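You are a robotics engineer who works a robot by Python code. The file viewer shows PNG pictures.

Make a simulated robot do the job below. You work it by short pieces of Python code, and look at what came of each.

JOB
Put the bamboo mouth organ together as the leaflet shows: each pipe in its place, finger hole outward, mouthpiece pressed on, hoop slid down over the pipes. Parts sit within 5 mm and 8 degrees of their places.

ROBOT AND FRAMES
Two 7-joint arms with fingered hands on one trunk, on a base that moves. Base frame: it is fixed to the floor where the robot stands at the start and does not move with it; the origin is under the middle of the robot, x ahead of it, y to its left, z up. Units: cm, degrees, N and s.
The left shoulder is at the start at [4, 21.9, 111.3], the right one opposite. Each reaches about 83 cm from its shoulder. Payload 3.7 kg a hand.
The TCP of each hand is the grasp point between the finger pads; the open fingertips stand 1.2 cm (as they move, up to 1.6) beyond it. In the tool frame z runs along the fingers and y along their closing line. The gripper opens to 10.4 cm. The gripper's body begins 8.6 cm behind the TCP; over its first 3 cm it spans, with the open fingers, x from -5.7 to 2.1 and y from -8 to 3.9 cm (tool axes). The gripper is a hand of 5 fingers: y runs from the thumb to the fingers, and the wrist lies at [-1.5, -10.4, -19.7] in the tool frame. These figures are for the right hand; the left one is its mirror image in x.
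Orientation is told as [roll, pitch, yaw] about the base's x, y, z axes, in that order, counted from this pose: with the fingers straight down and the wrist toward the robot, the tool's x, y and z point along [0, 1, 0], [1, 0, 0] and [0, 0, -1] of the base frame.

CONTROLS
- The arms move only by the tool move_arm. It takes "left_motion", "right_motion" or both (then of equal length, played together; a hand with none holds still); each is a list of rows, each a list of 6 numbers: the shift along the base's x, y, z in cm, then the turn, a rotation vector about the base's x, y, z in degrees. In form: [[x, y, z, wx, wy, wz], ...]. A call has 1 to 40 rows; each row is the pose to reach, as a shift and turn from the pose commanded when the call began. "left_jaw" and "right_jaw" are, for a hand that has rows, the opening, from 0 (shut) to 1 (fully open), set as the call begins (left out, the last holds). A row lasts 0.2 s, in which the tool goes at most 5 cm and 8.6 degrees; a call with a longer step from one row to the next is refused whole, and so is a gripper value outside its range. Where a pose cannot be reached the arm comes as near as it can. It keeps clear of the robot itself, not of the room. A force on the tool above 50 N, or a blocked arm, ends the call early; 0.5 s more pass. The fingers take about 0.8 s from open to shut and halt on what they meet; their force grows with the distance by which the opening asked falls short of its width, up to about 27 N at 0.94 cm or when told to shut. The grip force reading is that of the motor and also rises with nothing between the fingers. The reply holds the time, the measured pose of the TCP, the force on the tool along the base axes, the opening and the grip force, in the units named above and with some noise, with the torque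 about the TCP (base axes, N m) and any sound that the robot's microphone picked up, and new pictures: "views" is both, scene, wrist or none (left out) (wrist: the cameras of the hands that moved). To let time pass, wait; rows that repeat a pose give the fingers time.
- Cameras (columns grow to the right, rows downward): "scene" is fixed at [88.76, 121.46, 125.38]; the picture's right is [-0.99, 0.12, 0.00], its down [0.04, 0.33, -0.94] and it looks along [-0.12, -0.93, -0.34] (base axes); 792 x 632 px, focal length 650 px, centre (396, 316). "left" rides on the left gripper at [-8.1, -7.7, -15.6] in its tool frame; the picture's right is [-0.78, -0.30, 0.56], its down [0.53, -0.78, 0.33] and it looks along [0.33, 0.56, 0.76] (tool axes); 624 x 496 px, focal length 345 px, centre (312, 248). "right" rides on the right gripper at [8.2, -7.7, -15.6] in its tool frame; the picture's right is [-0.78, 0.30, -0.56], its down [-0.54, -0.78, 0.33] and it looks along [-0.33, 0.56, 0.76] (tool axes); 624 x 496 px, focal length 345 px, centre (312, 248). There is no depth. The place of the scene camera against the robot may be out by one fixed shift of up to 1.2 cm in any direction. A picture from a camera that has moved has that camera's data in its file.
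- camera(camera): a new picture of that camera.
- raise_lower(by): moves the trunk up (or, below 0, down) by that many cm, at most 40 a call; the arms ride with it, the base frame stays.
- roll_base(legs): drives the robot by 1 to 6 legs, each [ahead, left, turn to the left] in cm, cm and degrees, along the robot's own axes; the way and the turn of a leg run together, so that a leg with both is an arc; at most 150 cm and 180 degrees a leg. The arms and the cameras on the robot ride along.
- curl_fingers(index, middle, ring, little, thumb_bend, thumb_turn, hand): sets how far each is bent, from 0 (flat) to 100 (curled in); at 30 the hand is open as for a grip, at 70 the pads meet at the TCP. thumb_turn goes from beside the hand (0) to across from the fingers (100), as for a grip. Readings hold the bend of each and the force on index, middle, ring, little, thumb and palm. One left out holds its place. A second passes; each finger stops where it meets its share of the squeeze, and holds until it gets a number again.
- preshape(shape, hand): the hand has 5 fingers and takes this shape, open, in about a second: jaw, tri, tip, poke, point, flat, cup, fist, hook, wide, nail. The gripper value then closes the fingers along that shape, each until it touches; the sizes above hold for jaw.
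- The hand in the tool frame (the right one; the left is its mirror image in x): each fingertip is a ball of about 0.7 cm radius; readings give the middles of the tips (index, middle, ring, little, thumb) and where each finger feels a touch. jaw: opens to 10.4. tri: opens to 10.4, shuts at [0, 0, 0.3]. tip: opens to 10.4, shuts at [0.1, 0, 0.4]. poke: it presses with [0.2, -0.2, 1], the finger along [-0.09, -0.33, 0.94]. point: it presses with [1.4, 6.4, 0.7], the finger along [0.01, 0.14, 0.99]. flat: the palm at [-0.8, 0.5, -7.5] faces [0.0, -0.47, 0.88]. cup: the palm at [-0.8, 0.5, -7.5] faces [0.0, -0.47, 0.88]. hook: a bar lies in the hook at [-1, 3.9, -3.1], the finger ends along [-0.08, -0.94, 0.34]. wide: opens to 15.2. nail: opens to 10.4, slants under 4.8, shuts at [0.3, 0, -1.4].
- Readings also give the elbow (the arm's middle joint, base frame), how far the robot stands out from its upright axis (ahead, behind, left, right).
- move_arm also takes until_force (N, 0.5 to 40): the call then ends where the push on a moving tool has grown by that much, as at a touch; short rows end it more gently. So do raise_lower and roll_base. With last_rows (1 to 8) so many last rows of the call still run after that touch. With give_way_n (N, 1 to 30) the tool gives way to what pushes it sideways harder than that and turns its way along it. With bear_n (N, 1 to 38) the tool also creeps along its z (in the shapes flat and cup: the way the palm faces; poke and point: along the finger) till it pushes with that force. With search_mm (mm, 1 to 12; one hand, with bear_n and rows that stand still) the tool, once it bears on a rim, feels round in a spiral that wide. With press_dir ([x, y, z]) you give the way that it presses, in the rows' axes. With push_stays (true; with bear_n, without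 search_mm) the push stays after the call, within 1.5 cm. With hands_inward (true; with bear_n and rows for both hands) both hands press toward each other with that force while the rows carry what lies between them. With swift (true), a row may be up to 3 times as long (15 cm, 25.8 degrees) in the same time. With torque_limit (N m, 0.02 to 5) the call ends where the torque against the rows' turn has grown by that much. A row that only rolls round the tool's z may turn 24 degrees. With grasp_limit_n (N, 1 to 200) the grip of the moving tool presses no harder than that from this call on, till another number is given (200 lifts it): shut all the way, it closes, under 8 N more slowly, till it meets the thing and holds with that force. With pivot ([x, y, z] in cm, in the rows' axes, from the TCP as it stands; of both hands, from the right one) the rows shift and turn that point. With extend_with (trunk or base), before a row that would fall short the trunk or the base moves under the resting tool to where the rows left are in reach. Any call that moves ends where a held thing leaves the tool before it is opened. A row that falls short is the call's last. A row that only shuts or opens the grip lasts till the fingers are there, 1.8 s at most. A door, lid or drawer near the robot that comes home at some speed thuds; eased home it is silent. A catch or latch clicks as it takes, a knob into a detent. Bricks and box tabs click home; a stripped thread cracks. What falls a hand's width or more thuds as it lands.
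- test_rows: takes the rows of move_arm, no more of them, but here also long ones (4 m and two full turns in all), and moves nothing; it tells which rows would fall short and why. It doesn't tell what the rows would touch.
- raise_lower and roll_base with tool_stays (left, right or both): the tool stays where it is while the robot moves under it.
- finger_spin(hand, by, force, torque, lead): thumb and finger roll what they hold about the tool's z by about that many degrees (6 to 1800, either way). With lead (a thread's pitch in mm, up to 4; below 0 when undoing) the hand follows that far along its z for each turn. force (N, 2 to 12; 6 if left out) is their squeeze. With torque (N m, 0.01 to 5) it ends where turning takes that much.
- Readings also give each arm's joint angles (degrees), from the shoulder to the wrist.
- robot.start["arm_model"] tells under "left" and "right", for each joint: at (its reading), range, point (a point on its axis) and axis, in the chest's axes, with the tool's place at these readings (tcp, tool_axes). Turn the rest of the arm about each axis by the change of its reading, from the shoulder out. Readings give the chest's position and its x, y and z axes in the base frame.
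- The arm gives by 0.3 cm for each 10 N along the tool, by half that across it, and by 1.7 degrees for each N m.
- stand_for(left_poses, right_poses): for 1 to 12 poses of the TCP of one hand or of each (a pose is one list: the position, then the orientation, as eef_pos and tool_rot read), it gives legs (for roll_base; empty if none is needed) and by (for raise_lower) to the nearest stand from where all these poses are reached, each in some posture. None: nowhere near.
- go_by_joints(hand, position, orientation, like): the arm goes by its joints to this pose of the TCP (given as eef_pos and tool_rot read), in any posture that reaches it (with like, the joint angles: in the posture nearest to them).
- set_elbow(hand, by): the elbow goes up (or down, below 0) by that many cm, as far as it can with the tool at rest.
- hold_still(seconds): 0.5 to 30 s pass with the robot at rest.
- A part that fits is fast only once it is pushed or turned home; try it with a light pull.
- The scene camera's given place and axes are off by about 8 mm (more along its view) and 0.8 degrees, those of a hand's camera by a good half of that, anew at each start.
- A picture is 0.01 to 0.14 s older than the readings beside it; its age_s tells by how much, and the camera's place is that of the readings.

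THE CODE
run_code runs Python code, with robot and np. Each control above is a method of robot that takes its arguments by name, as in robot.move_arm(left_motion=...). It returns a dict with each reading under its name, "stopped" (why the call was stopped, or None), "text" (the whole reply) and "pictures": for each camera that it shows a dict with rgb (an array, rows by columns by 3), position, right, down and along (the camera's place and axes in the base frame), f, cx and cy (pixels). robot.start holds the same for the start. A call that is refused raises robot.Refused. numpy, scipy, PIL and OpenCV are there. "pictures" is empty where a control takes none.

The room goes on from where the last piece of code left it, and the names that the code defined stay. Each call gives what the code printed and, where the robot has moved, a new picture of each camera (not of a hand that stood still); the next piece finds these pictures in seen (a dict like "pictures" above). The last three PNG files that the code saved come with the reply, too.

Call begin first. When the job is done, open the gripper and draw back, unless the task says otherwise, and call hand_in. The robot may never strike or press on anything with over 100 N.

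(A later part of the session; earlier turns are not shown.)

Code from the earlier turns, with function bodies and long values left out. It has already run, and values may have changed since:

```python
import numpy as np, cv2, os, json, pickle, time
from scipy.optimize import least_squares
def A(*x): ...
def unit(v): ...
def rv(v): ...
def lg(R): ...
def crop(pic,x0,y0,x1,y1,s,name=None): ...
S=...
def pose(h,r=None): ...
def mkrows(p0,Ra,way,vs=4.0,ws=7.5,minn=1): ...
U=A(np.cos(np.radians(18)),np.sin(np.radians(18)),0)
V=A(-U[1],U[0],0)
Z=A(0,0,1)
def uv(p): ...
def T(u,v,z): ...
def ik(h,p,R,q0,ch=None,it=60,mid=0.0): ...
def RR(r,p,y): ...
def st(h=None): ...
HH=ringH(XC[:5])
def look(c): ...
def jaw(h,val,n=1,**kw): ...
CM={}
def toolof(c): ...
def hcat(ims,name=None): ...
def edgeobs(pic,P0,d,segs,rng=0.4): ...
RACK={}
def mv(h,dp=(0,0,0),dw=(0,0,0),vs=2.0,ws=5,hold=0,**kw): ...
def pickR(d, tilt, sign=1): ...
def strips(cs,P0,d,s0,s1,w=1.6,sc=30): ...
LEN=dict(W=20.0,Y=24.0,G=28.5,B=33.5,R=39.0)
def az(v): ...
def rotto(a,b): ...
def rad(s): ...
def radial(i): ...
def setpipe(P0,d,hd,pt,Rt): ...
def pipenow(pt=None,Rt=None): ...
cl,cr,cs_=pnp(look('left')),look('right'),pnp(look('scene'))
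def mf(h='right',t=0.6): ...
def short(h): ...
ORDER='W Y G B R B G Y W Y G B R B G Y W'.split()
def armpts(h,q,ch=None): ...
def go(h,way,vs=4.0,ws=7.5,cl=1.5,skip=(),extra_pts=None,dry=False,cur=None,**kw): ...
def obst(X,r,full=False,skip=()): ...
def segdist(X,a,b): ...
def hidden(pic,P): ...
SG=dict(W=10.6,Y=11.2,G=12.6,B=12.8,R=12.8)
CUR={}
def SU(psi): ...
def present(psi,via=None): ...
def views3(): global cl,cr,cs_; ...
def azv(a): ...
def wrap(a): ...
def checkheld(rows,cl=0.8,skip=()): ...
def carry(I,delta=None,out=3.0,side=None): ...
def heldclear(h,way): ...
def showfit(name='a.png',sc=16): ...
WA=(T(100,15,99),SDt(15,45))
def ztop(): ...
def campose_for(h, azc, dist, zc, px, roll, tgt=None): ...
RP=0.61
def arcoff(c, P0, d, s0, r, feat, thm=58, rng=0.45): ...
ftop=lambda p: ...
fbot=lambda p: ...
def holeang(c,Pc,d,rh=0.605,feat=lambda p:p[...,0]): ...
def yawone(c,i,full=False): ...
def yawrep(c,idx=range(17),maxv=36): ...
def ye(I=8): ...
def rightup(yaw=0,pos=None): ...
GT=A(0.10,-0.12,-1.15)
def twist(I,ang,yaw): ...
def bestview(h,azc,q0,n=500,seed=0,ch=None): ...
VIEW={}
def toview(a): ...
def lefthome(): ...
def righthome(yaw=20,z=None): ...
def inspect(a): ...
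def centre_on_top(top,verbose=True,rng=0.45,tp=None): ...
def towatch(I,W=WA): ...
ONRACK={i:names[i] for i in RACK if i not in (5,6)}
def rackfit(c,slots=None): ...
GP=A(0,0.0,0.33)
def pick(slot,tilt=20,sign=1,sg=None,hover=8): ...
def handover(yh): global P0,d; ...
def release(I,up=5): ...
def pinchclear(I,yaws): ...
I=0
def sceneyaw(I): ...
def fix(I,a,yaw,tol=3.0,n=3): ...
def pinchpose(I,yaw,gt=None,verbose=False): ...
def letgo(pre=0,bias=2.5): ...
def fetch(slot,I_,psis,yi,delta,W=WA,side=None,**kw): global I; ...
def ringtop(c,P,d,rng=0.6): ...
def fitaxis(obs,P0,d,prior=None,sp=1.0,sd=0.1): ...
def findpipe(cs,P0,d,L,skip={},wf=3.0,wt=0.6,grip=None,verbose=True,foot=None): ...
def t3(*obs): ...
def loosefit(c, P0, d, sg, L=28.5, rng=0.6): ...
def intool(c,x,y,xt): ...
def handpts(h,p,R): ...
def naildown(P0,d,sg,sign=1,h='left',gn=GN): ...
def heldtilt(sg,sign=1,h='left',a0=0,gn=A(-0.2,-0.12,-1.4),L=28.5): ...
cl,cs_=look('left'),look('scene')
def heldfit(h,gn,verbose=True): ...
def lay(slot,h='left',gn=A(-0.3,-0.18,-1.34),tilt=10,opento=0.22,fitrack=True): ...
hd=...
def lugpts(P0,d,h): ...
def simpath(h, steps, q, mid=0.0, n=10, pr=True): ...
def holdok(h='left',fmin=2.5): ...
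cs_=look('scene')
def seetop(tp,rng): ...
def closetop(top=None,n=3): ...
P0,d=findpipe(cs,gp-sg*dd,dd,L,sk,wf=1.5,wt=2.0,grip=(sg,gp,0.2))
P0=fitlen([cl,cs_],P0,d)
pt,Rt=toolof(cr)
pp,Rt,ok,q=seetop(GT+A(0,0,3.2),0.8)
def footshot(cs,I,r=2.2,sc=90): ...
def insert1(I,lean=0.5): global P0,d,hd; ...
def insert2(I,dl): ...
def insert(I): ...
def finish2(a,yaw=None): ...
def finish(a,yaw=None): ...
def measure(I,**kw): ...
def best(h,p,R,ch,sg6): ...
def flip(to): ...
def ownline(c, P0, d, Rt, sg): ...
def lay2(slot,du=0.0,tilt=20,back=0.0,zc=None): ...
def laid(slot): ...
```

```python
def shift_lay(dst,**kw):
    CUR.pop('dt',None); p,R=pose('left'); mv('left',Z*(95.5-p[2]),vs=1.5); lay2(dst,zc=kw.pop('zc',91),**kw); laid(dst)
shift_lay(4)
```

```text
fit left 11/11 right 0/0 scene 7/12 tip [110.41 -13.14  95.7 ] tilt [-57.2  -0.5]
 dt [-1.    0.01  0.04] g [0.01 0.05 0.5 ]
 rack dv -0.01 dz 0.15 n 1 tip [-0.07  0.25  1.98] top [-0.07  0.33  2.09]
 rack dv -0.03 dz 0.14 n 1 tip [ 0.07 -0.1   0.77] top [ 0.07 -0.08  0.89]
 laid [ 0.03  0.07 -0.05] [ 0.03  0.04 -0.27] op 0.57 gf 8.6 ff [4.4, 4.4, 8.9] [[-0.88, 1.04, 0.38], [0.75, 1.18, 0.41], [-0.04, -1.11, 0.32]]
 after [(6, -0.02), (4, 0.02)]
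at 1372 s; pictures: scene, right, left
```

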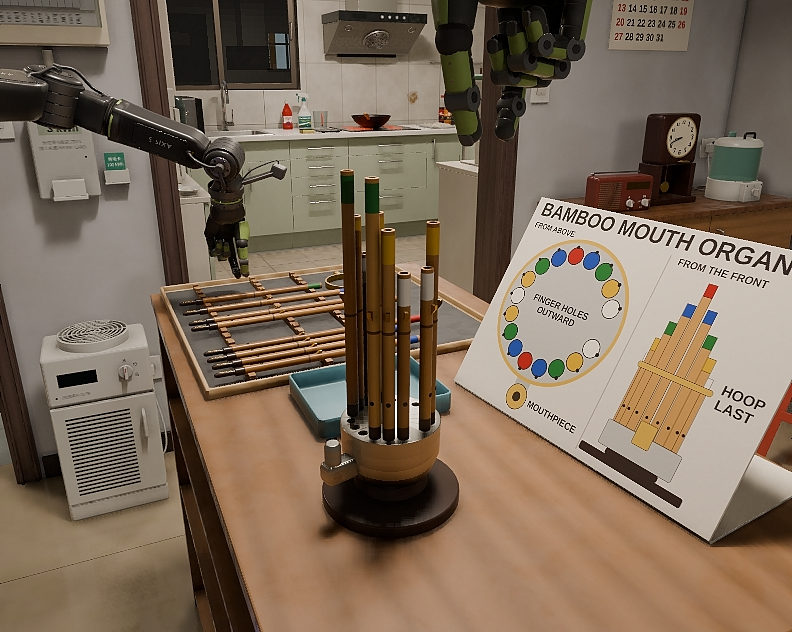

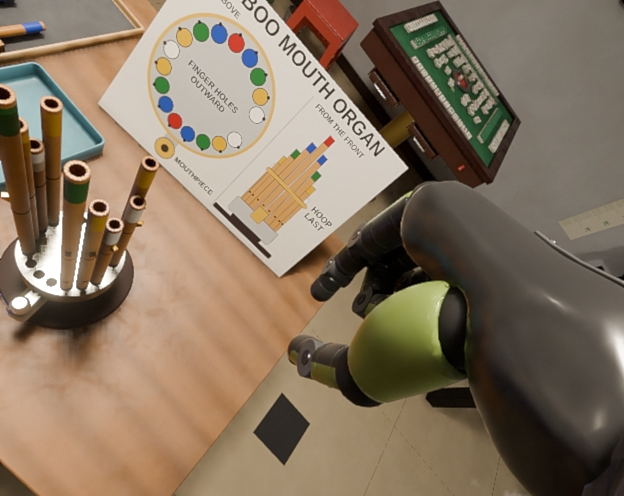

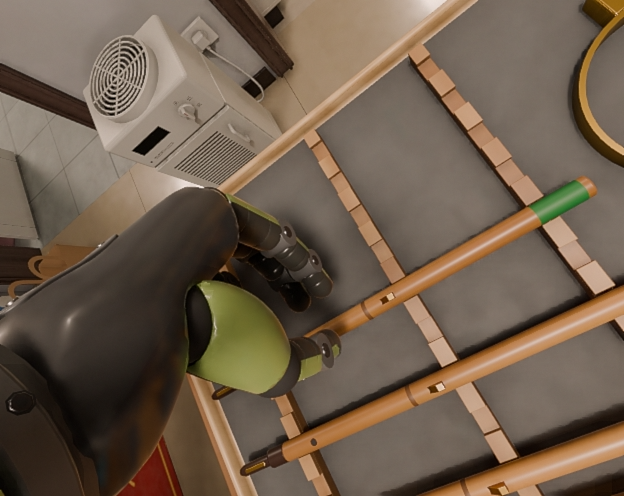

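```python
pick(13,sign=-1,hover=3); print(short('left'),S['last'].get('left_touch')); shift_lay(11,zc=89)
pick(14,sign=-1,hover=3); print(short('left'),S['last'].get('left_touch')); shift_lay(13,zc=89)
```

```text
pick off [ 0.06 -0.08  3.  ] dz 0.12 own -0.10 n 8/8
pick off [ 0.01 -0.06  0.73] dz 0.03 own -0.11 n 7/7
left op 0.86 gf 9.0 ff [4.0, 4.6, 8.6] [[-0.9, 1.21, 0.39], [0.82, 1.2, 0.43], [-0.04, -1.16, 0.25]]
op 0.86 gf 8.6 ff [4.1, 4.5, 8.6] [[-0.9, 1.21, 0.39], [0.82, 1.2, 0.43], [-0.04, -1.16, 0.25]] [[-0.96, 0.63, 0.29], [0.76, 0.7, 0.37], None, None, [0.06, -0.62, 0.29]]
fit left 10/10 right 0/0 scene 8/12 tip [110.47  -9.85  95.44] tilt [-57.3  -0.7]
 dt [-1.   -0.    0.01] g [0.   0.02 0.37]
 rack dv 0.03 dz 0.17 n 4 tip [ 0.08 -0.3   1.98] top [ 0.08 -0.28  2.05]
 rack dv 0.15 dz 0.14 n 4 tip [-0.04  0.06  0.97] top [-0.04  0.04  1.01]
 laid [ 0.03 -0.09 -0.17] [ 0.03 -0.17 -0.16] op 0.86 gf 9.1 ff [3.7, 4.6, 8.6] [[-0.9, 1.21, 0.39], [0.82, 1.2, 0.43], [-0.04, -1.16, 0.25]]
 after [(8, -0.01), (9, -0.01), (14, 0.06), (6, 0.03), (4, 0.01), (11, -0.07)]
pick off [-0.02 -0.36  2.8 ] dz 0.10 own -0.11 n 8/8
pick off [0.05 0.07 0.79] dz 0.09 own -0.11 n 7/8
left op 0.66 gf 8.7 ff [4.9, 3.7, 8.6] [[-0.85, 1.02, 0.4], [0.72, 1.08, 0.43], [0.05, -1.2, 0.3]]
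op 0.76 gf 9.0 ff [5.7, 4.0, 9.6] [[-1.1, 1.03, 0.41], [0.83, 1.06, 0.4], [-0.06, -1.22, 0.39]] [[-0.96, 0.63, 0.43], [0.94, 0.56, 0.33], None, None, [-0.09, -0.74, 0.21]]
fit left 10/10 right 0/0 scene 9/10 tip [110.29  -7.05  95.76] tilt [-57.3  -0.8]
 dt [-1.    0.01  0.01] g [ 0.   -0.08  0.09]
 rack dv 0.05 dz 0.09 n 7 tip [ 0.22 -0.    2.12] top [ 0.23 -0.11  2.04]
 rack dv 0.03 dz 0.12 n 7 tip [ 0.07 -0.34  0.89] top [0.07 0.45 1.1 ]
 laid [-0.21 -0.12 -0.24] [-0.21  0.05 -0.1 ] op 0.81 gf 9.7 ff [5.7, 3.5, 9.1] [[-0.92, 0.99, 0.43], [0.94, 1.15, 0.34], [0.0, -1.28, 0.23]]
 after [(8, 0.0), (9, 0.02), (15, 0.07), (16, -0.01), (6, -0.01), (4, 0.02), (11, -0.03), (13, -0.03)]
at 1417 s; pictures: scene, left
```

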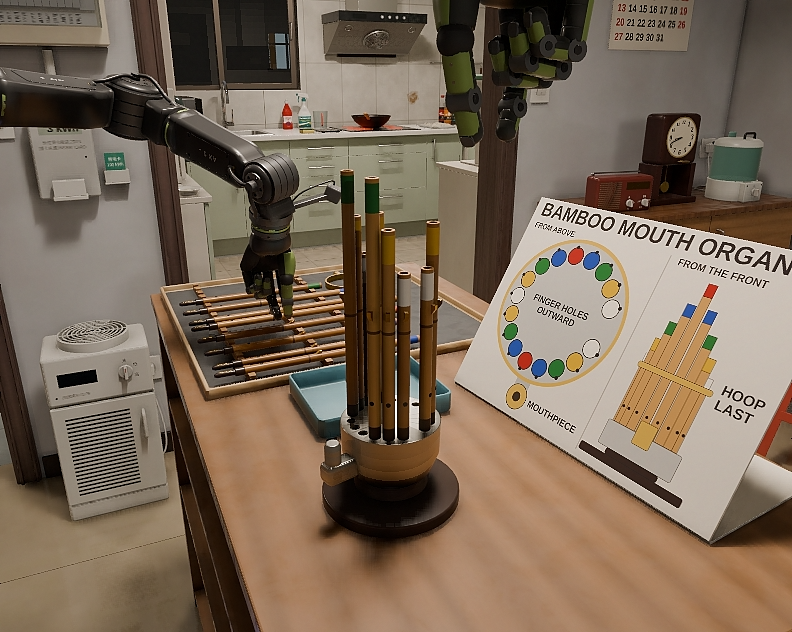

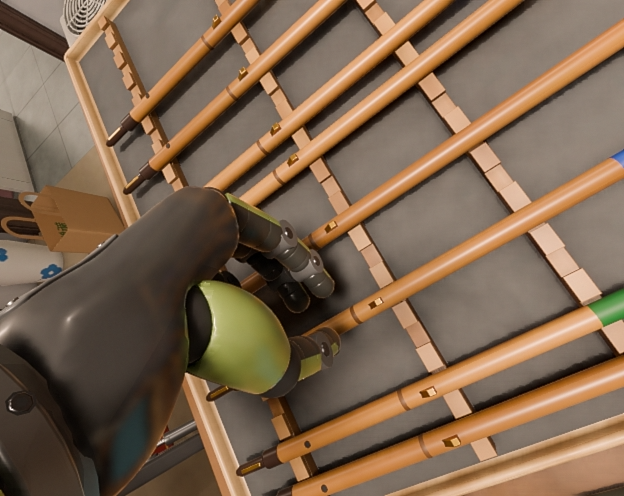

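```python
pick(15,sign=-1,hover=3); print(short('left'),S['last'].get('left_touch')); shift_lay(2,zc=91)
pick(16,sign=-1,hover=4); print(short('left'),S['last'].get('left_touch')); shift_lay(15,zc=89)
```

```text
pick off [ 0.05 -0.09  3.1 ] dz 0.19 own -0.09 n 8/7
pick off [-0.01  0.1   0.66] dz 0.09 own -0.09 n 7/7
left op 0.93 gf 8.8 ff [4.6, 3.7, 8.3] [[-0.94, 1.09, 0.39], [0.94, 1.11, 0.42], [-0.02, -1.23, 0.25]]
op 0.93 gf 9.2 ff [4.5, 3.9, 8.3] [[-0.94, 1.09, 0.39], [0.94, 1.11, 0.42], [-0.02, -1.23, 0.25]] [[-0.84, 0.58, 0.36], [0.92, 0.59, 0.32], None, None, [-0.09, -0.54, 0.23]]
fit left 10/10 right 0/0 scene 3/7 tip [110.54  -4.45  93.6 ] tilt [-57.1   0. ]
 dt [-1.   -0.05 -0.07] g [0.05 0.07 0.63]
Traceback (most recent call last):
  File "code162", line 2, in <module>
    pick(15,sign=-1,hover=3); print(short('left'),S['last'].get('left_touch')); shift_lay(2,zc=91)
                                                                                ~~~~~~~~~^^^^^^^^^
  File "code160", line 3, in shift_lay
    CUR.pop('dt',None); p,R=pose('left'); mv('left',Z*(95.5-p[2]),vs=1.5); lay2(dst,zc=kw.pop('zc',91),**kw); laid(dst)
                                                                           ~~~~^^^^^^^^^^^^^^^^^^^^^^^^^^^^^
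  File "code158", line 14, in lay2
    if abs(dt[2])>0.06: raise RuntimeError('sagging')
                        ^^^^^^^^^^^^^^^^^^^^^^^^^^^^^
RuntimeError: sagging
at 1429 s; pictures: scene, left
```

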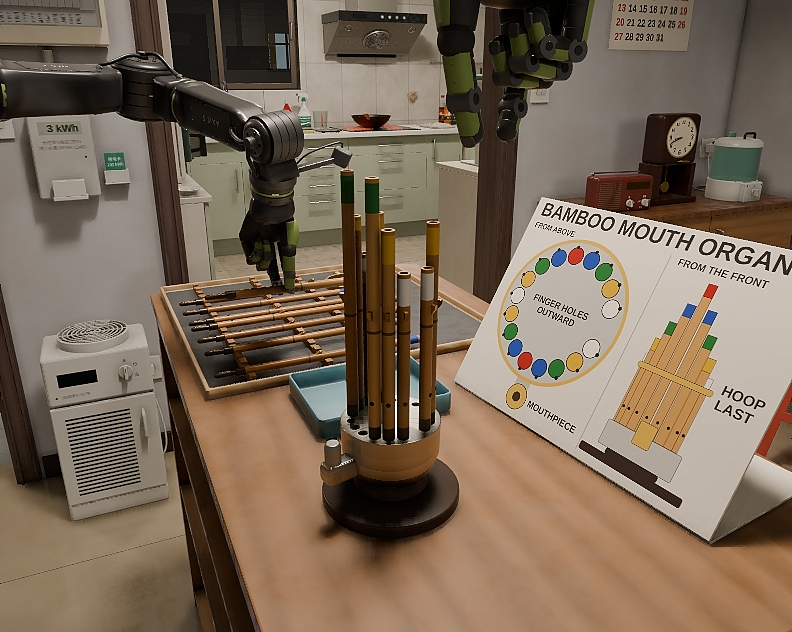

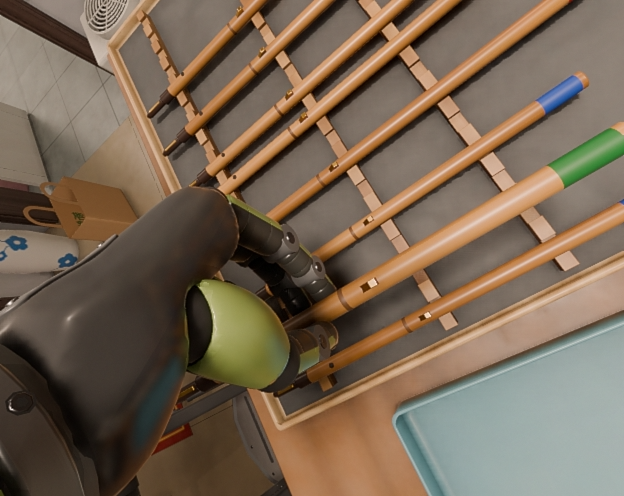

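```python
def shift_lay(dst,zf=103,**kw):
    CUR.pop('dt',None); p,R=pose('left'); go('left',[(A(p[0],p[1],zf),R)],vs=2,cl=-2); lay2(dst,zc=kw.pop('zc',91),**kw); laid(dst)
shift_lay(2,zc=93)
pick(16,sign=-1,hover=4); print(short('left'),S['last'].get('left_touch')); shift_lay(15,zc=91)
```

```text
fit left 10/10 right 0/0 scene 10/10 tip [110.54  -4.36 102.87] tilt [-57.3  -0.8]
 dt [-1.   -0.    0.01] g [ 0.   -0.06  0.25]
 rack dv -0.02 dz 0.15 n 1 tip [ 0.11 -0.    2.01] top [0.11 0.56 2.23]
 rack dv 0.00 dz 0.15 n 1 tip [-0.02 -0.07  1.24] top [-0.02  0.04  1.13]
STOPPED stopped in row 6 (left hand): the force on the tool changed by as much as was asked; the commanded pose now lies on the row's line, as far along as the tool got
 laid [-0.08 -0.06 -0.1 ] [-0.08 -0.19 -0.06] op 0.73 gf 8.9 ff [4.7, 3.9, 9.4] [[-1.03, 1.03, 0.38], [0.94, 1.06, 0.45], [-0.02, -1.23, 0.25]]
 after [(4, 0.02), (2, -0.02)]
pick off [-0.14 -0.13  2.8 ] dz 0.22 own -0.04 n 8/6
pick off [ 0.12 -0.06  0.8 ] dz 0.15 own -0.03 n 7/6
left op 0.94 gf 9.0 ff [4.4, 4.8, 7.1] [[-0.88, 1.18, 0.39], [0.91, 1.22, 0.33], [0.01, -1.06, 0.22]]
op 0.87 gf 9.0 ff [3.5, 3.9, 7.2] [[-0.88, 1.18, 0.39], [0.94, 1.06, 0.37], [0.01, -1.06, 0.22]] [[-0.84, 0.75, 0.54], [0.97, 0.58, 0.51], None, None, [0.02, -0.61, 0.39]]
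fit left 10/10 right 0/0 scene 8/9 tip [110.43  -1.46 102.92] tilt [-57.3   0.7]
 dt [-1.   -0.01  0.04] g [ 0.01 -0.06  0.44]
 rack dv -0.04 dz 0.08 n 5 tip [0.02 0.23 2.32] top [ 0.02 -0.1   2.31]
 rack dv -0.02 dz 0.14 n 5 tip [ 0.   -0.11  0.95] top [0.   0.28 1.02]
STOPPED stopped in row 4 (left hand): the force on the tool changed by as much as was asked; the commanded pose now lies on the row's line, as far along as the tool got
 laid [-0.09  0.1   0.24] [-0.08 -0.06  0.18] op 0.79 gf 9.3 ff [3.1, 4.0, 7.1] [[-0.84, 0.92, 0.4], [0.85, 1.18, 0.4], [-0.01, -1.2, 0.3]]
 after [(8, 0.02), (9, 0.01), (6, -0.0), (11, -0.02), (13, -0.01), (15, 0.01)]
at 1472 s; pictures: scene, left
```

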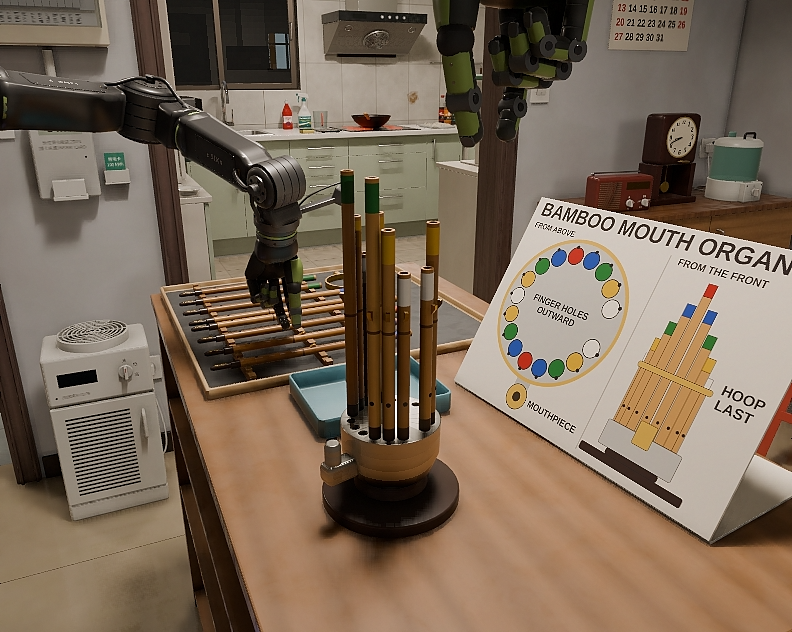

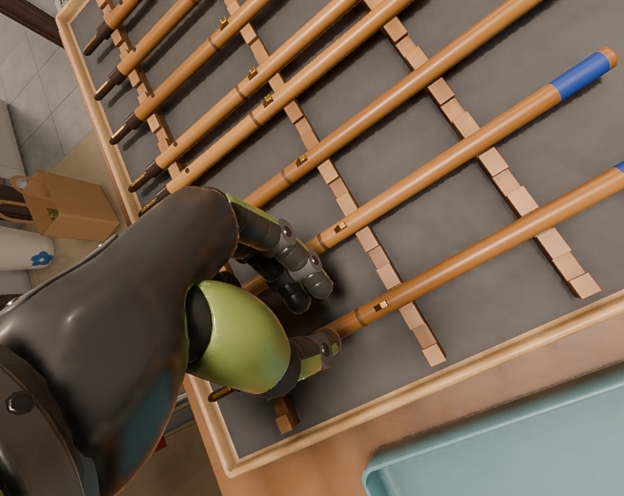

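```python
print(ONRACK)
go('left',[(T(100,-24,106),pickR(-U,20,-1))],cl=-1); flip(1)
for I_,ys in ((10,[-20,0,20,40,60,80]),(14,[-30,-15,0,15,30])): print(I_,pinchclear(I_,ys))
```

```text
{8: 'B', 9: 'R', 6: 'B', 4: 'G', 11: 'R', 13: 'B', 2: 'G', 15: 'B'}
[  65.   55.  -44.   91.   91. -106.  -57.] 0.0033998326097582675 0.004300059031502265
None
left uv [ 99.97 -24.01 105.9 ] rpy [  0.2  20.1 -90.1] F [-0.7  0.3 -0.3] op 1.62 q [  67   55  -47   91   92 -105  -57] elb [124. -38. 117.]
10 [(-20, 1.8), (0, 1.2), (20, 1.0), (40, 1.5), (60, 2.4), (80, 2.6)]
14 [(-30, 2.6), (-15, 2.5), (0, 2.3), (15, 2.2), (30, 2.2)]
at 1480 s; pictures: scene, left
```

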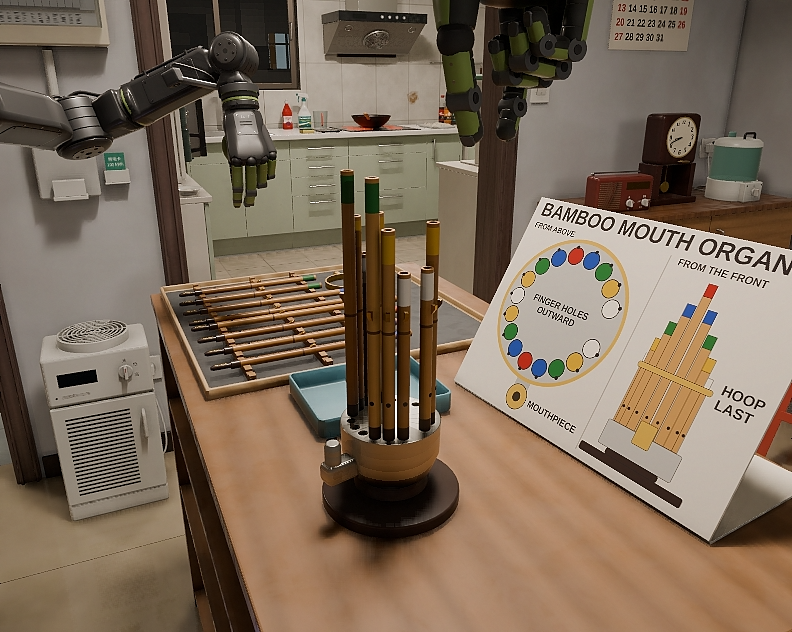

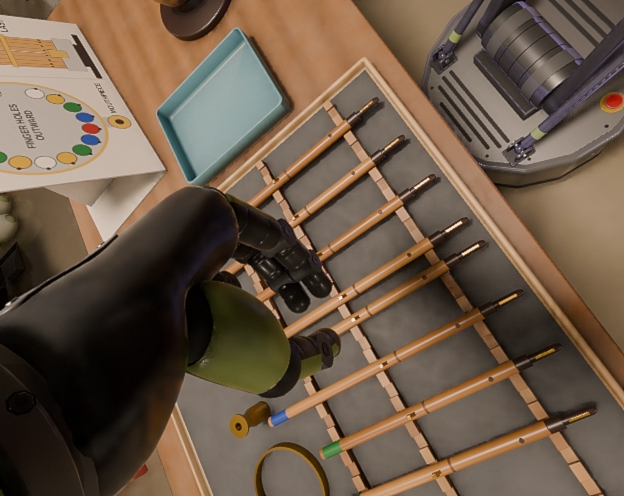

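```python
fetch(4,10,[-72,-65,-55],60,-26,W=WA)
```

```text
pinch clearance [(45, 1.7), (60, 2.4), (75, 2.6)]
pick off [-0.29 -0.12  3.  ] dz 0.17 own 0.00 n 7/7
pick off [ 0.03 -0.02  0.8 ] dz 0.13 own -0.01 n 6/7
left op 0.94 gf 8.9 ff [3.2, 4.2, 7.1] [[-0.91, 1.05, 0.35], [0.88, 1.16, 0.4], [0.02, -1.24, 0.2]]
left uv [101.02  12.45 105.2 ] rpy [  89.7   -0.2 -162.1] F [ 0.1  0.5 -0.3] op 0.89 q [  35   18  -29   85  119  -82 -161] elb [123. -22.  99.]
fit left 8/8 right 8/8 scene 17/17 tip [101.17  12.34  92.53] tilt [-1.1  2.1]
top in tool [-0.42 -0.13  4.84] seen [-0.35 -0.21  4.84] 0.92 True
pinch [ 0.15 -0.05 -1.15] -> [ 0.21 -0.18 -1.15] 0.8 op 0.71 gf 6.5 ff [6.2, 6.0] [[0.12, 0.97, 0.42], [0.05, -1.31, 0.32]]
 hole az 89.2 view 4 q 0.58 s 6.95 n 7
fit left 9/10 right 16/17 scene 18/19 tip [101.18  12.87  92.52] tilt [-1.1  1.1]
 hole az 89.7 view 2 q 0.57 s 6.98 n 9
top in tool [ 0.24 -0.14 -1.3 ]
turn -23 arc -36
right uv [ 94.19  26.51 119.67] rpy [-1.3  1.  62.9] F [ 0.  -1.1 -0.3] op 0.55 q [104  47 -81  87 110 -76 -20] elb [120.  53. 129.]
op 0.55 gf 6.0 ff [5.9, 5.9] [[0.12, 0.97, 0.42], [0.15, -1.32, 0.3]]
fit left 11/11 right 17/18 scene 4/4 tip [94.56 26.31 92.46] tilt [-0.   0.6]
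   vs model [ 0.05 -0.32 -0.03] tip-hole [3.06 0.05 0.91]
at 1517 s; pictures: scene, right, left, a.png
```

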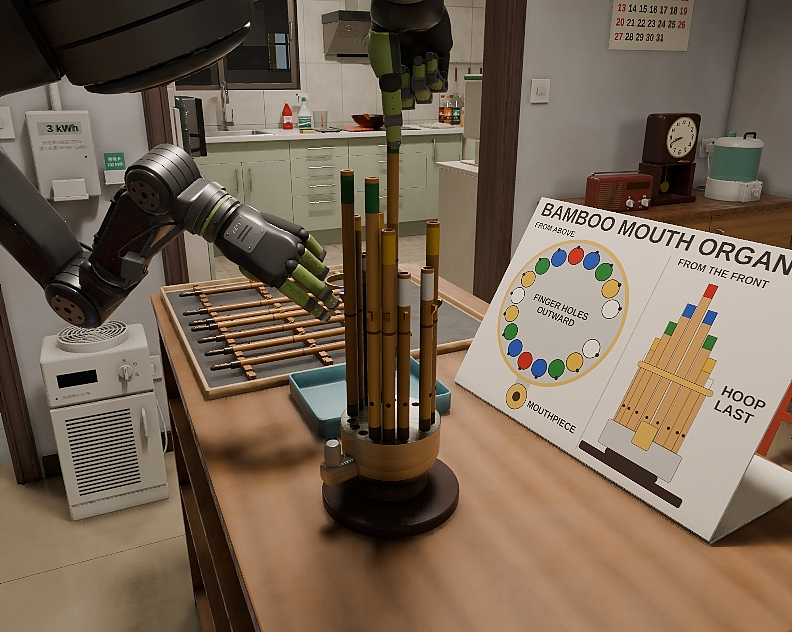

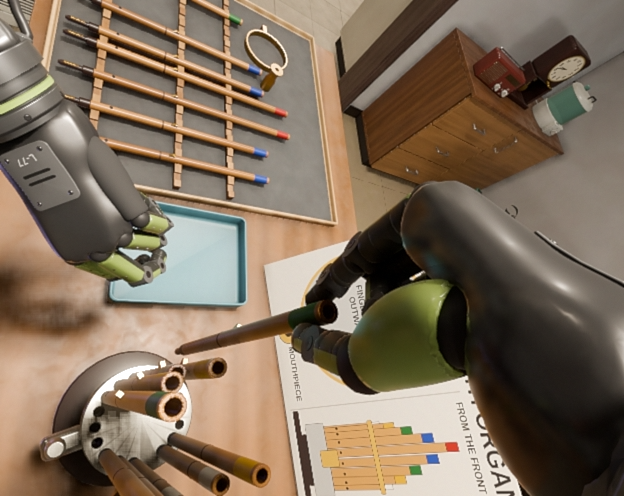

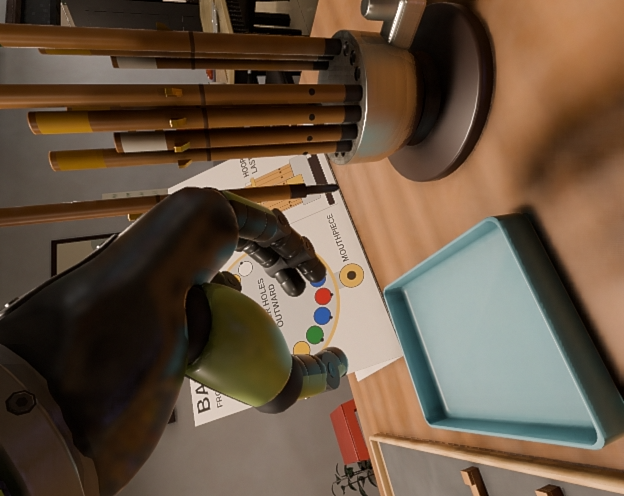

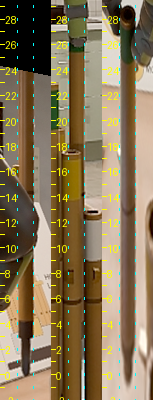

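```python
def fakecam(h,p,R):
    t,M=CM[h]; Mc=R@M; return dict(cam=h,position=p+R@t,right=Mc[:,0],down=Mc[:,1],along=Mc[:,2],f=345.,cx=312.,cy=248.,rgb=np.zeros((496,624,3),np.uint8))
def watchinfo(I,W,h='left'):
    c=fakecam(h,*W); vis=[s for s in range(0,26,2) if not hidden(c,HH[I]+Z*(s+0.5))]
    X,r=handpts(h,*W); Ps=[HH[I]+radial(I)*k for k in (0,3)]; m=min((segdist(X,P_,P_+Z*35)-r-RP).min() for P_ in Ps)
    return 'az %.0f dist %.0f camz %.1f vis %s clear %.1f obst %.1f'%(az(c['position']-HH[I]),np.linalg.norm((c['position']-HH[I])[:2]),c['position'][2],vis,m,obst(X,r)[0])
for I_ in (10,11,12,13,14):
    print(I_)
    for a in (100,60,38):
        _,p,R=VIEW[a]
        for dv in (0,3):
            print('  ',a,dv,watchinfo(I_,(p-V*dv,R)))
```

```text
10
   100 0 az 110 dist 14 camz 112.1 vis [] clear 3.5 obst 6.9
   100 3 az 106 dist 17 camz 112.1 vis [] clear 5.1 obst 8.6
   60 0 az 59 dist 15 camz 114.3 vis [0, 2, 4, 6, 8, 10, 12, 14, 16] clear 3.6 obst 4.9
   60 3 az 64 dist 18 camz 114.3 vis [0, 2, 4, 6, 8, 10, 12, 14] clear 6.4 obst 7.9
   38 0 az 33 dist 14 camz 118.2 vis [0, 2, 4, 6, 8, 10, 12, 14] clear 5.3 obst 8.8
   38 3 az 42 dist 16 camz 118.2 vis [0, 2, 4, 6, 8, 10, 12] clear 7.8 obst 11.0
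11
   100 0 az 113 dist 16 camz 112.1 vis [0, 2, 4, 6, 8, 10, 12, 14, 16] clear 2.6 obst 6.9
   100 3 az 109 dist 18 camz 112.1 vis [0, 2, 4, 6, 8, 10, 12, 14] clear 5.1 obst 8.6
   60 0 az 64 dist 15 camz 114.3 vis [0, 2, 4, 6, 8, 10, 12, 14, 16] clear 5.8 obst 4.9
   60 3 az 68 dist 18 camz 114.3 vis [0, 2, 4, 6, 8, 10, 12, 14] clear 8.5 obst 7.9
   38 0 az 39 dist 14 camz 118.2 vis [0, 2, 4, 6, 8, 10, 12, 14] clear 5.6 obst 8.8
   38 3 az 47 dist 16 camz 118.2 vis [0, 2, 4, 6, 8, 10] clear 8.5 obst 11.0
12
   100 0 az 114 dist 17 camz 112.1 vis [0, 2, 4, 6, 8, 10, 12, 14, 16] clear 3.7 obst 6.9
   100 3 az 110 dist 20 camz 112.1 vis [0, 2, 4, 6, 8, 10, 12, 14] clear 6.5 obst 8.6
   60 0 az 69 dist 16 camz 114.3 vis [0, 2, 4, 6, 8, 10, 12, 14] clear 8.2 obst 4.9
   60 3 az 72 dist 19 camz 114.3 vis [0, 2, 4, 6, 8, 10, 12, 14] clear 10.9 obst 7.9
   38 0 az 45 dist 14 camz 118.2 vis [0, 2, 4, 6, 8, 10, 12] clear 7.3 obst 8.8
   38 3 az 52 dist 16 camz 118.2 vis [0, 2, 4, 6, 8, 10] clear 10.3 obst 11.0
13
   100 0 az 113 dist 18 camz 112.1 vis [0, 2, 4, 6, 8, 10, 12, 14] clear 5.8 obst 6.9
   100 3 az 110 dist 21 camz 112.1 vis [0, 2, 4, 6, 8, 10, 12, 14] clear 8.7 obst 8.6
   60 0 az 71 dist 17 camz 114.3 vis [0, 2, 4, 6, 8, 10, 12, 14] clear 9.6 obst 4.9
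   60 3 az 74 dist 20 camz 114.3 vis [0, 2, 4, 6, 8, 10, 12] clear 12.4 obst 7.9
   38 0 az 49 dist 15 camz 118.2 vis [0, 2, 4, 6, 8, 10, 12] clear 9.5 obst 8.8
   38 3 az 56 dist 17 camz 118.2 vis [0, 2, 4, 6, 8] clear 12.2 obst 11.0
14
   100 0 az 111 dist 20 camz 112.1 vis [0, 2, 4, 6, 8, 10, 12, 14] clear 8.2 obst 6.9
   100 3 az 108 dist 22 camz 112.1 vis [0, 2, 4, 6, 8, 10, 12, 14] clear 11.2 obst 8.6
   60 0 az 72 dist 19 camz 114.3 vis [0, 2, 4, 6, 8, 10, 12, 14] clear 10.9 obst 4.9
   60 3 az 75 dist 22 camz 114.3 vis [0, 2, 4, 6, 8, 10, 12] clear 13.7 obst 7.9
   38 0 az 52 dist 16 camz 118.2 vis [0, 2, 4, 6, 8, 10] clear 11.7 obst 8.8
   38 3 az 58 dist 19 camz 118.2 vis [0, 2, 4, 6, 8] clear 14.5 obst 11.0
at 1517 s; pictures: none, as the robot has not moved
```

```python
def heldclear(h,way,cl=1.5):
    P,dd,hd=pipenow(*pose('right')); p0,Ra=pose(h); q=A(S['last'][h+'_joint angles']); mm=99
    for p,R in mkrows(p0,Ra,way,1.5,5):
        q,e,an=ik(h,p,R,q,it=8); X,r=handpts(h,p,R); Xa,ra=armpts(h,q); X=np.r_[X,Xa]; r=np.r_[r,ra]
        m=(segdist(X,P,P+CUR['L']*dd)-r-RP).min(); mm=min(m,mm)
        if m<cl: raise RuntimeError('left near held pipe %.1f at %s'%(m,uv(p)))
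    return mm
WB=(VIEW[60][1]-V*2,VIEW[60][2])
def towatch(I,W=WA):
    p0,Ra=pose('left'); way=[W] if np.linalg.norm(lg(W[1]@Ra.T))<100 and W is not WB else [(p0-V*4,Ra),(W[0]-V*8+Z*2,W[1]),W]
    print('held clearance %.1f'%heldclear('left',way)); go('left',way); measure(I); L=CUR['L']; hcat(strips([cl,cs_,cr],P0,d,-2,L+1,2.0,400/(L+3)),'a.png')
towatch(I,WB); st('left')
try: dl=insert1(I)
finally: hcat(footshot([cl,cs_,cr],I),'b.png')
```

```text
held clearance 5.5
fit left 7/11 right 18/18 scene 4/4 tip [94.6  26.36 92.46] tilt [-0.1  0.5]
   vs model [ 0.06  0.04 -0.14] tip-hole [3.   0.06 0.8 ]
left uv [99.68 19.3  99.13] rpy [-54.1  59.9 -15.7] F [ 0.6 -0.7  0.3] op 3.58 q [ 57   4 -47  65  81 -91  74] elb [115. -14. 107.]
fit left 9/11 right 4/4 scene 3/3 tip [95.68 29.04 92.01] tilt [-0.2  0.1]
   vs model [-0.    0.01  0.08] tip-hole [ 0.12 -0.15  0.57]
fit left 8/11 right 3/3 scene 3/3 tip [95.98 29.06 92.21] tilt [-0.6  0.3]
   vs model [-0.06  0.03 -0.06] tip-hole [-0.03  0.11  0.63]
fit left 8/11 right 3/3 scene 3/3 tip [95.96 29.01 92.  ] tilt [-0.6  0.3]
   vs model [-0.01 -0.    0.03] tip-hole [0.02 0.12 0.51]
fit left 8/11 right 3/3 scene 3/3 tip [95.71 29.14 92.06] tilt [-0.2  0.1]
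   vs model [0. 0. 0.] tip-hole [ 0.02 -0.17  0.54]
at 1532 s; pictures: scene, right, left, a.png, b.png
```

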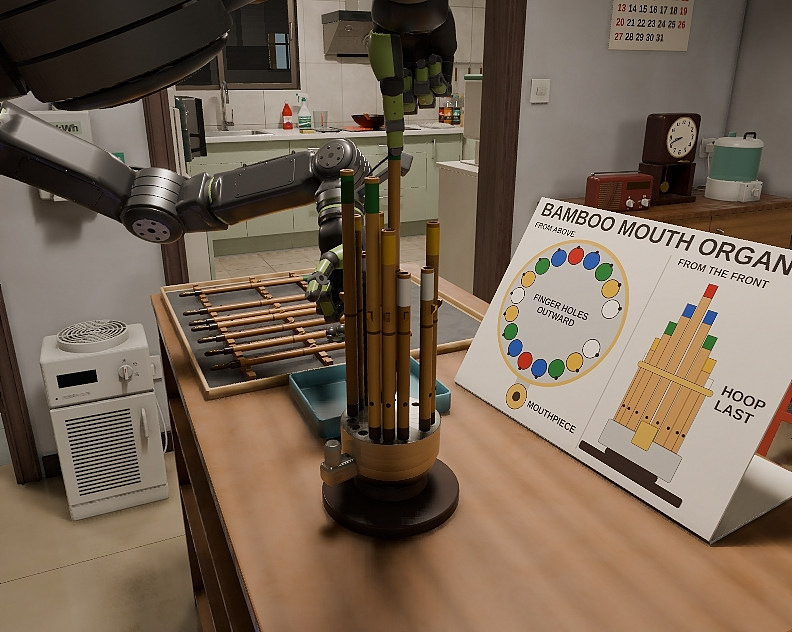

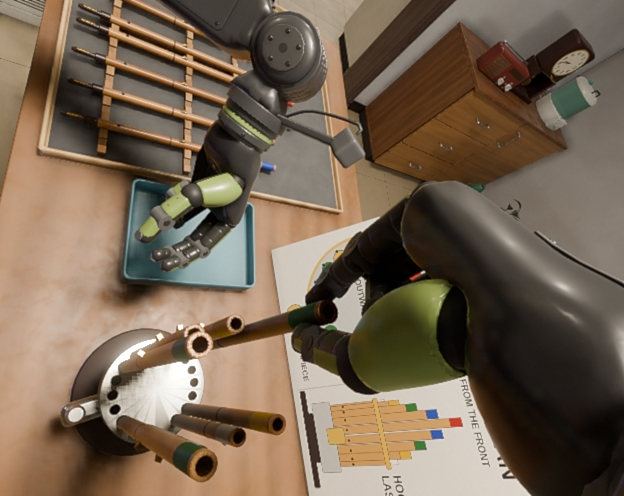

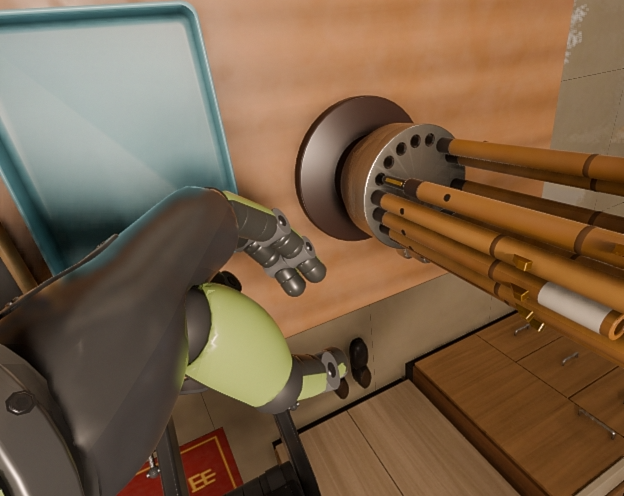

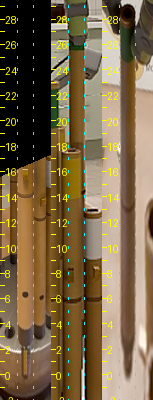

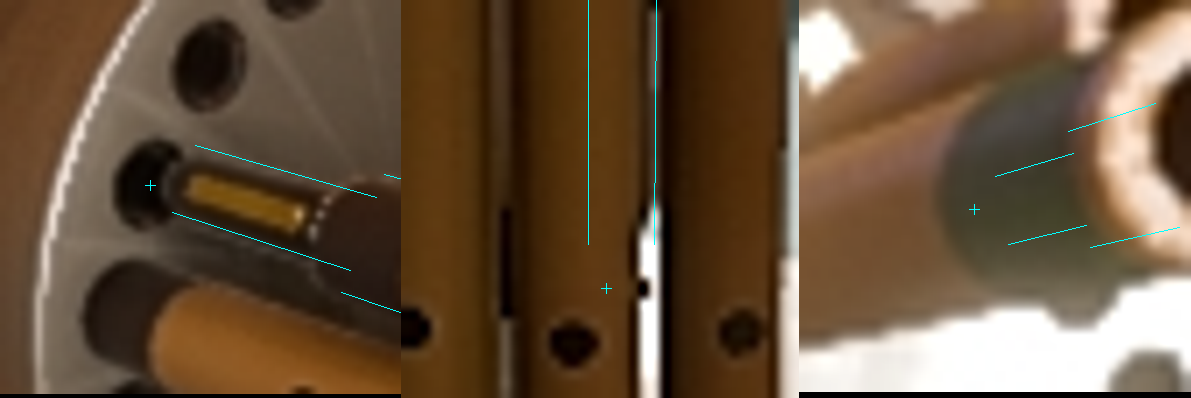

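```python
tg_=np.cross(Z,radial(I)); setpipe(P0+tg_*0.08,d,hd,pt,Rt)
insert2(I,dl); hcat(footshot([cl],I),'a.png'); finish2(60)
```

```text
fit left 11/11 right 1/1 scene 1/1 tip [95.77 29.07 88.84] tilt [-0.3  0.3]
   vs model [-0.05  0.03  0.11] tip-hole [ 0.06 -0.09 -2.57]
seat [-0.04  0.03  0.07]
  yaw left pipe 9: -1.3 (view -28 q 0.59 s 6.94) [-0.    0.05]
  yaw left pipe 10: -3.1 (view -3 q 0.63 s 6.94) [ 0.01 -0.03  0.01]
twist 10 1.3048465469163488 op 0.92 gf 3.7 ff [4.2, 4.1] [[0.09, 1.18, 0.41], [-0.01, -1.14, 0.27]]
  yaw left pipe 9: -1.8 (view -29 q 0.62 s 6.94) [0.01 0.05]
  yaw left pipe 10: -0.1 (view -4 q 0.64 s 6.95) [ 0.01 -0.01 -0.  ]
{0: -2.2, 1: -2.1, 2: -1.5, 6: 0.3, 7: -1.2, 8: -1.5, 9: -1.8, 10: -0.1, 15: 1.1, 16: -2.3}
at 1563 s; pictures: scene, right, left, a.png
```

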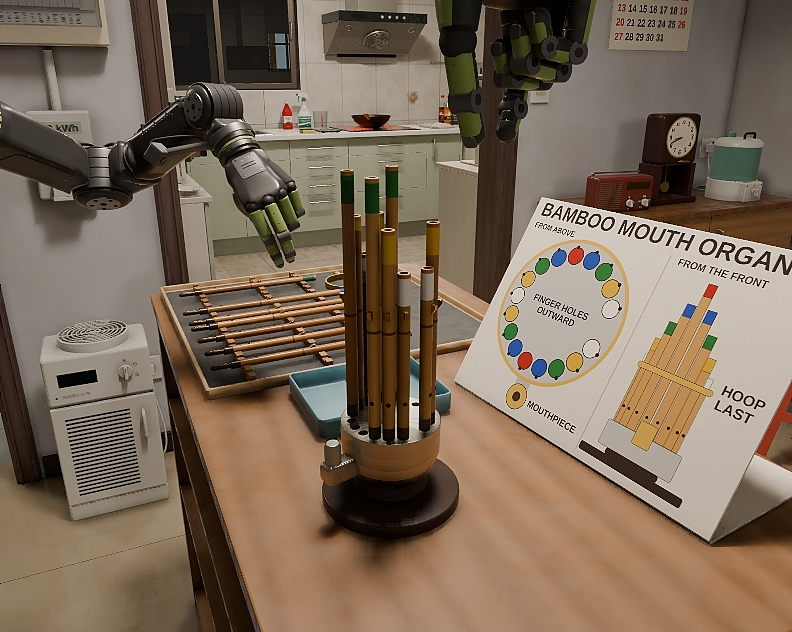

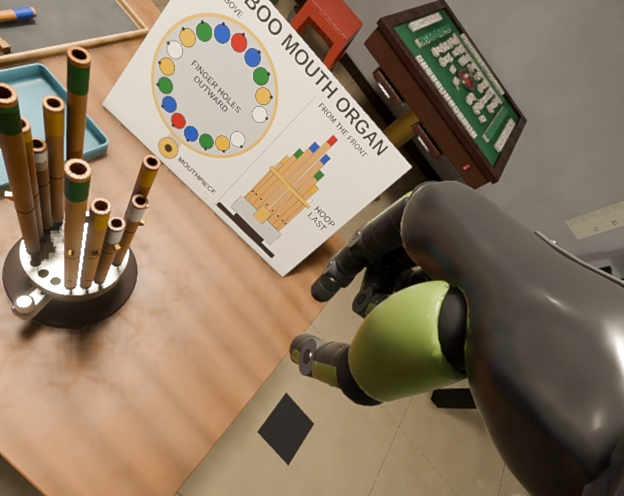

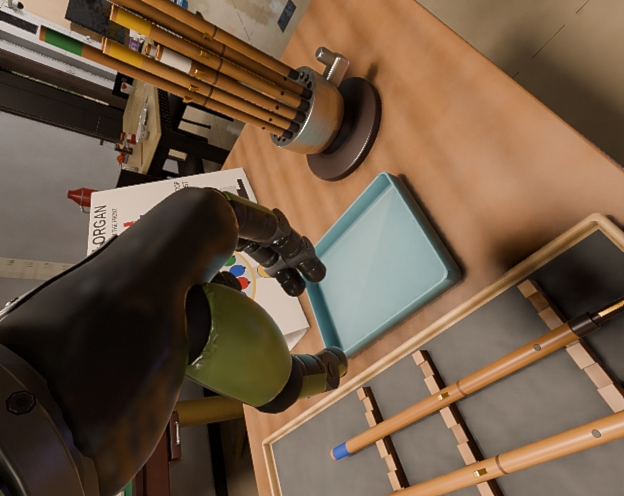

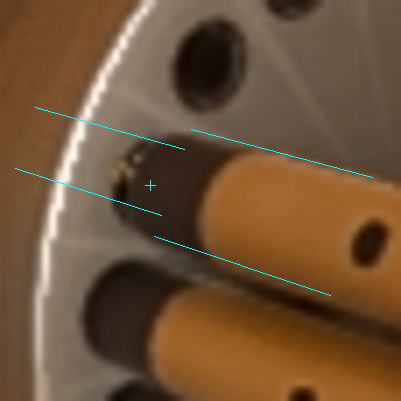

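```python
def yawplan(I,yaws):
    L=LEN[ORDER[I]]; pc=dict(pinchclear(I,yaws)); sc=look('scene')
    print('scene sees',[s for s in range(0,int(L),3) if not hidden(sc,HH[I]+Z*(s+0.55))])
    for y in yaws:
        R=RR(0,0,y); p=HH[I]+Z*(L+0.55)-R@GT; c=fakecam('right',p,R); vis=[s for s in range(0,int(L)-3,3) if not hidden(c,HH[I]+Z*(s+0.55))]
        print(y,'clear',pc[y],'cam az %.0f'%az(c['position']-HH[I]),vis)
yawplan(14,[-30,-15,0,10,20,30,45])
```

```text
scene sees [24, 27]
-30 clear 2.0 cam az 102 [15, 18, 21]
-15 clear 2.4 cam az 117 [12, 15, 18, 21]
0 clear 2.3 cam az 132 [0, 3, 6, 9, 12, 15, 18, 21]
10 clear 2.3 cam az 142 [0, 3, 6, 9, 12, 15, 18, 21]
20 clear 2.2 cam az 152 [0, 3, 6, 9, 12, 15, 18, 21]
30 clear 2.2 cam az 162 [0, 3, 6, 9, 12, 15, 18, 21]
45 clear 2.1 cam az 177 [0, 3, 6, 9, 12, 15, 18, 21]
at 1563 s; pictures: none, as the robot has not moved
```

```python
fetch(2,14,[-80,-75,-68],5,-96,W=WB)
```

```text
pinch clearance [(-10, 2.4), (5, 2.3), (20, 2.2)]
pick off [ 0.41 -0.12  2.53] dz 0.18 own 0.00 n 7/5
pick off [ 0.06 -0.13  1.13] dz 0.15 own 0.02 n 7/5
left op 0.89 gf 8.8 ff [3.2, 4.0, 7.2] [[-0.84, 1.17, 0.4], [0.9, 1.12, 0.39], [-0.05, -1.07, 0.2]]
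left uv [100.93  12.75 105.35] rpy [  89.8    0.  -169.9] F [0.5 0.8 0.1] op 0.74 q [  39   13  -27   77  119  -93 -163] elb [121. -19. 100.]
fit left 8/8 right 9/9 scene 15/17 tip [101.12  12.65  92.68] tilt [-1.1  2.1]
top in tool [-0.13 -0.97  4.41] seen [-0.02 -1.05  4.41] 0.92 True
pinch [ 0.18 -0.09 -1.15] -> [ 0.31 -0.22 -1.15] 0.94 op 0.33 gf 6.2 ff [7.0, 6.9] [[0.12, 1.12, 0.48], [0.0, -1.22, 0.35]]
pinch [ 0.16 -0.12 -1.15] -> [ 0.29 -0.36 -1.15] 0.93 op 0.55 gf 5.9 ff [6.6, 6.1] [[0.09, 0.98, 0.44], [0.06, -1.26, 0.31]]
 hole az 83.6 view 4 q 0.55 s 6.95 n 8
fit left 9/9 right 15/17 scene 19/19 tip [100.68  14.3   92.76] tilt [ 0.2 -1.2]
 hole az 86.8 view 5 q 0.58 s 6.95 n 9
top in tool [ 0.1  -0.06 -1.06]
turn -99 arc -116
right uv [ 90.74  35.01 119.88] rpy [-0.2 -1.3  4.1] F [-0.3 -0.1  0. ] op 0.48 q [114  54 -93  97  81 -75  40] elb [124.  56. 132.]
op 0.48 gf 6.3 ff [6.6, 6.3] [[0.17, 0.98, 0.54], [-0.02, -1.26, 0.29]]
held clearance 14.8
Traceback (most recent call last):
  File "code170", line 2, in <module>
    fetch(2,14,[-80,-75,-68],5,-96,W=WB)
    ~~~~~^^^^^^^^^^^^^^^^^^^^^^^^^^^^^^^
  File "code85", line 14, in fetch
    handover(yi-D); letgo(); carry(I,delta=D,side=side); towatch(I,W)
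                                                         ~~~~~~~^^^^^
  File "code167", line 12, in towatch
    print('held clearance %.1f'%heldclear('left',way)); go('left',way); measure(I); L=CUR['L']; hcat(strips([cl,cs_,cr],P0,d,-2,L+1,2.0,400/(L+3)),'a.png')
                                                        ~~^^^^^^^^^^^^
  File "code56", line 19, in go
    if not t.startswith('every'): raise RuntimeError(t[:500])
                                  ^^^^^^^^^^^^^^^^^^^^^^^^^^^
RuntimeError: left hand would fall short: row 4, 5, 6, 7, 8, 9, 10, 11, 12, 13, 14, 15, 16, 17, 18, 19, 20, 21, 22 (row 4: joint 6, 7 at its end (1 is at the shoulder); short by 0.7 cm and 9.0 degrees; another posture of the arm reaches the last pose; with extend_with the robot looks for a place from which the rows are in reach)
left fingertips at the last pose, as now bent (base frame): [[87.1, 49.8, 97.3], [88.4, 48.9, 96.6], [88.4, 43.2, 100.5], [88.9, 42.0, 100.3], [90.4, 49.4, 101.5]]
at 1607 s; pictures: scene, right, left
```

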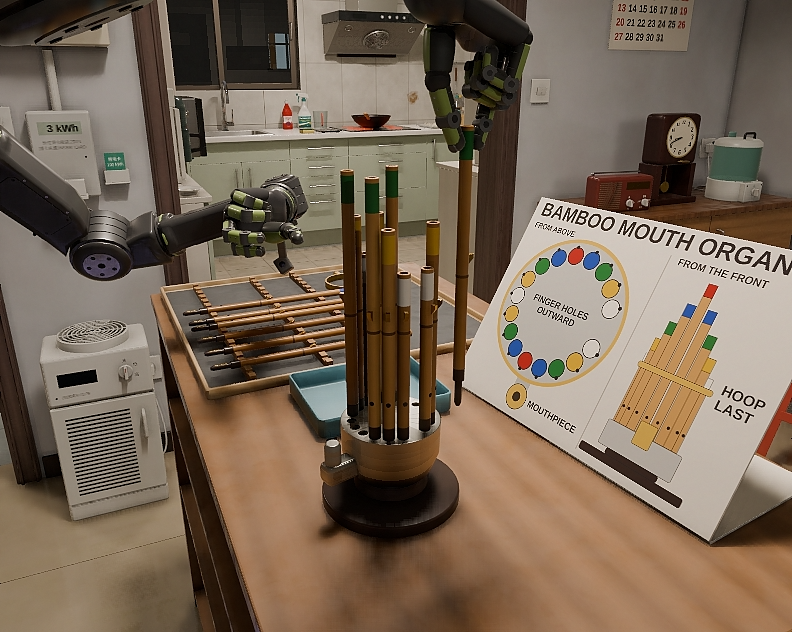

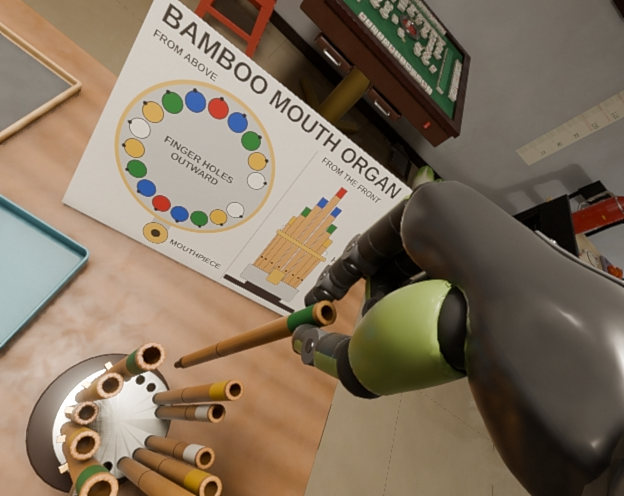

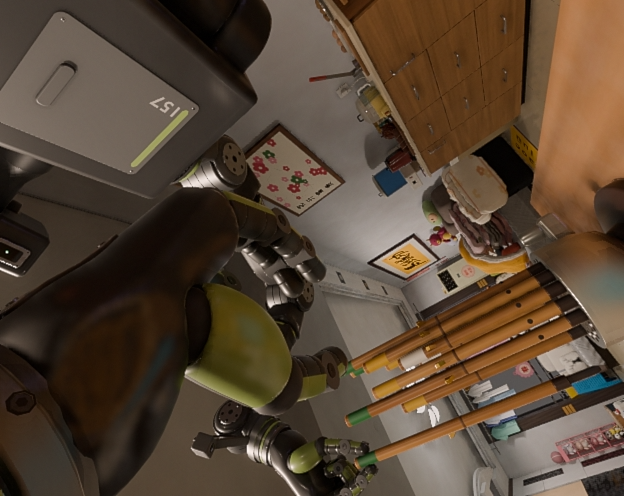

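```python
def towatch(I,W=WA):
    if W[1][2]@W[1][2] and np.linalg.norm(lg(W[1]@WA[1].T))>50:
        w0=(WA[0]-V*4,WA[1]); heldclear('left',[w0]); go('left',w0); way=[(W[0]-V*8+Z*2,W[1]),W]
    else: way=[W]
    print('held clearance %.1f'%heldclear('left',way)); go('left',way); measure(I); L=CUR['L']; hcat(strips([cl,cs_,cr],P0,d,-2,L+1,2.0,400/(L+3)),'a.png')
towatch(I,WB); st('left')
try: dl=insert1(I)
finally: hcat(footshot([cl,cs_,cr],I),'b.png')
```

```text
held clearance 15.0
fit left 8/8 right 16/17 scene 16/19 tip [89.82 34.85 92.56] tilt [2.6 0.1]
   vs model [-1.07 -0.28  0.03] tip-hole [4.05 0.19 1.07]
left uv [99.58 19.37 99.28] rpy [-53.9  59.5 -15.4] F [ 0.  -0.8  1.2] op 3.77 q [ 57   5 -48  66  81 -91  74] elb [114. -14. 107.]
fit left 9/9 right 17/18 scene 2/2 tip [93.72 33.75 92.01] tilt [-0.3 -0.2]
   vs model [ 0.03 -0.01  0.09] tip-hole [-0.01  0.15  0.57]
at 1620 s; pictures: scene, right, left, a.png, b.png
```

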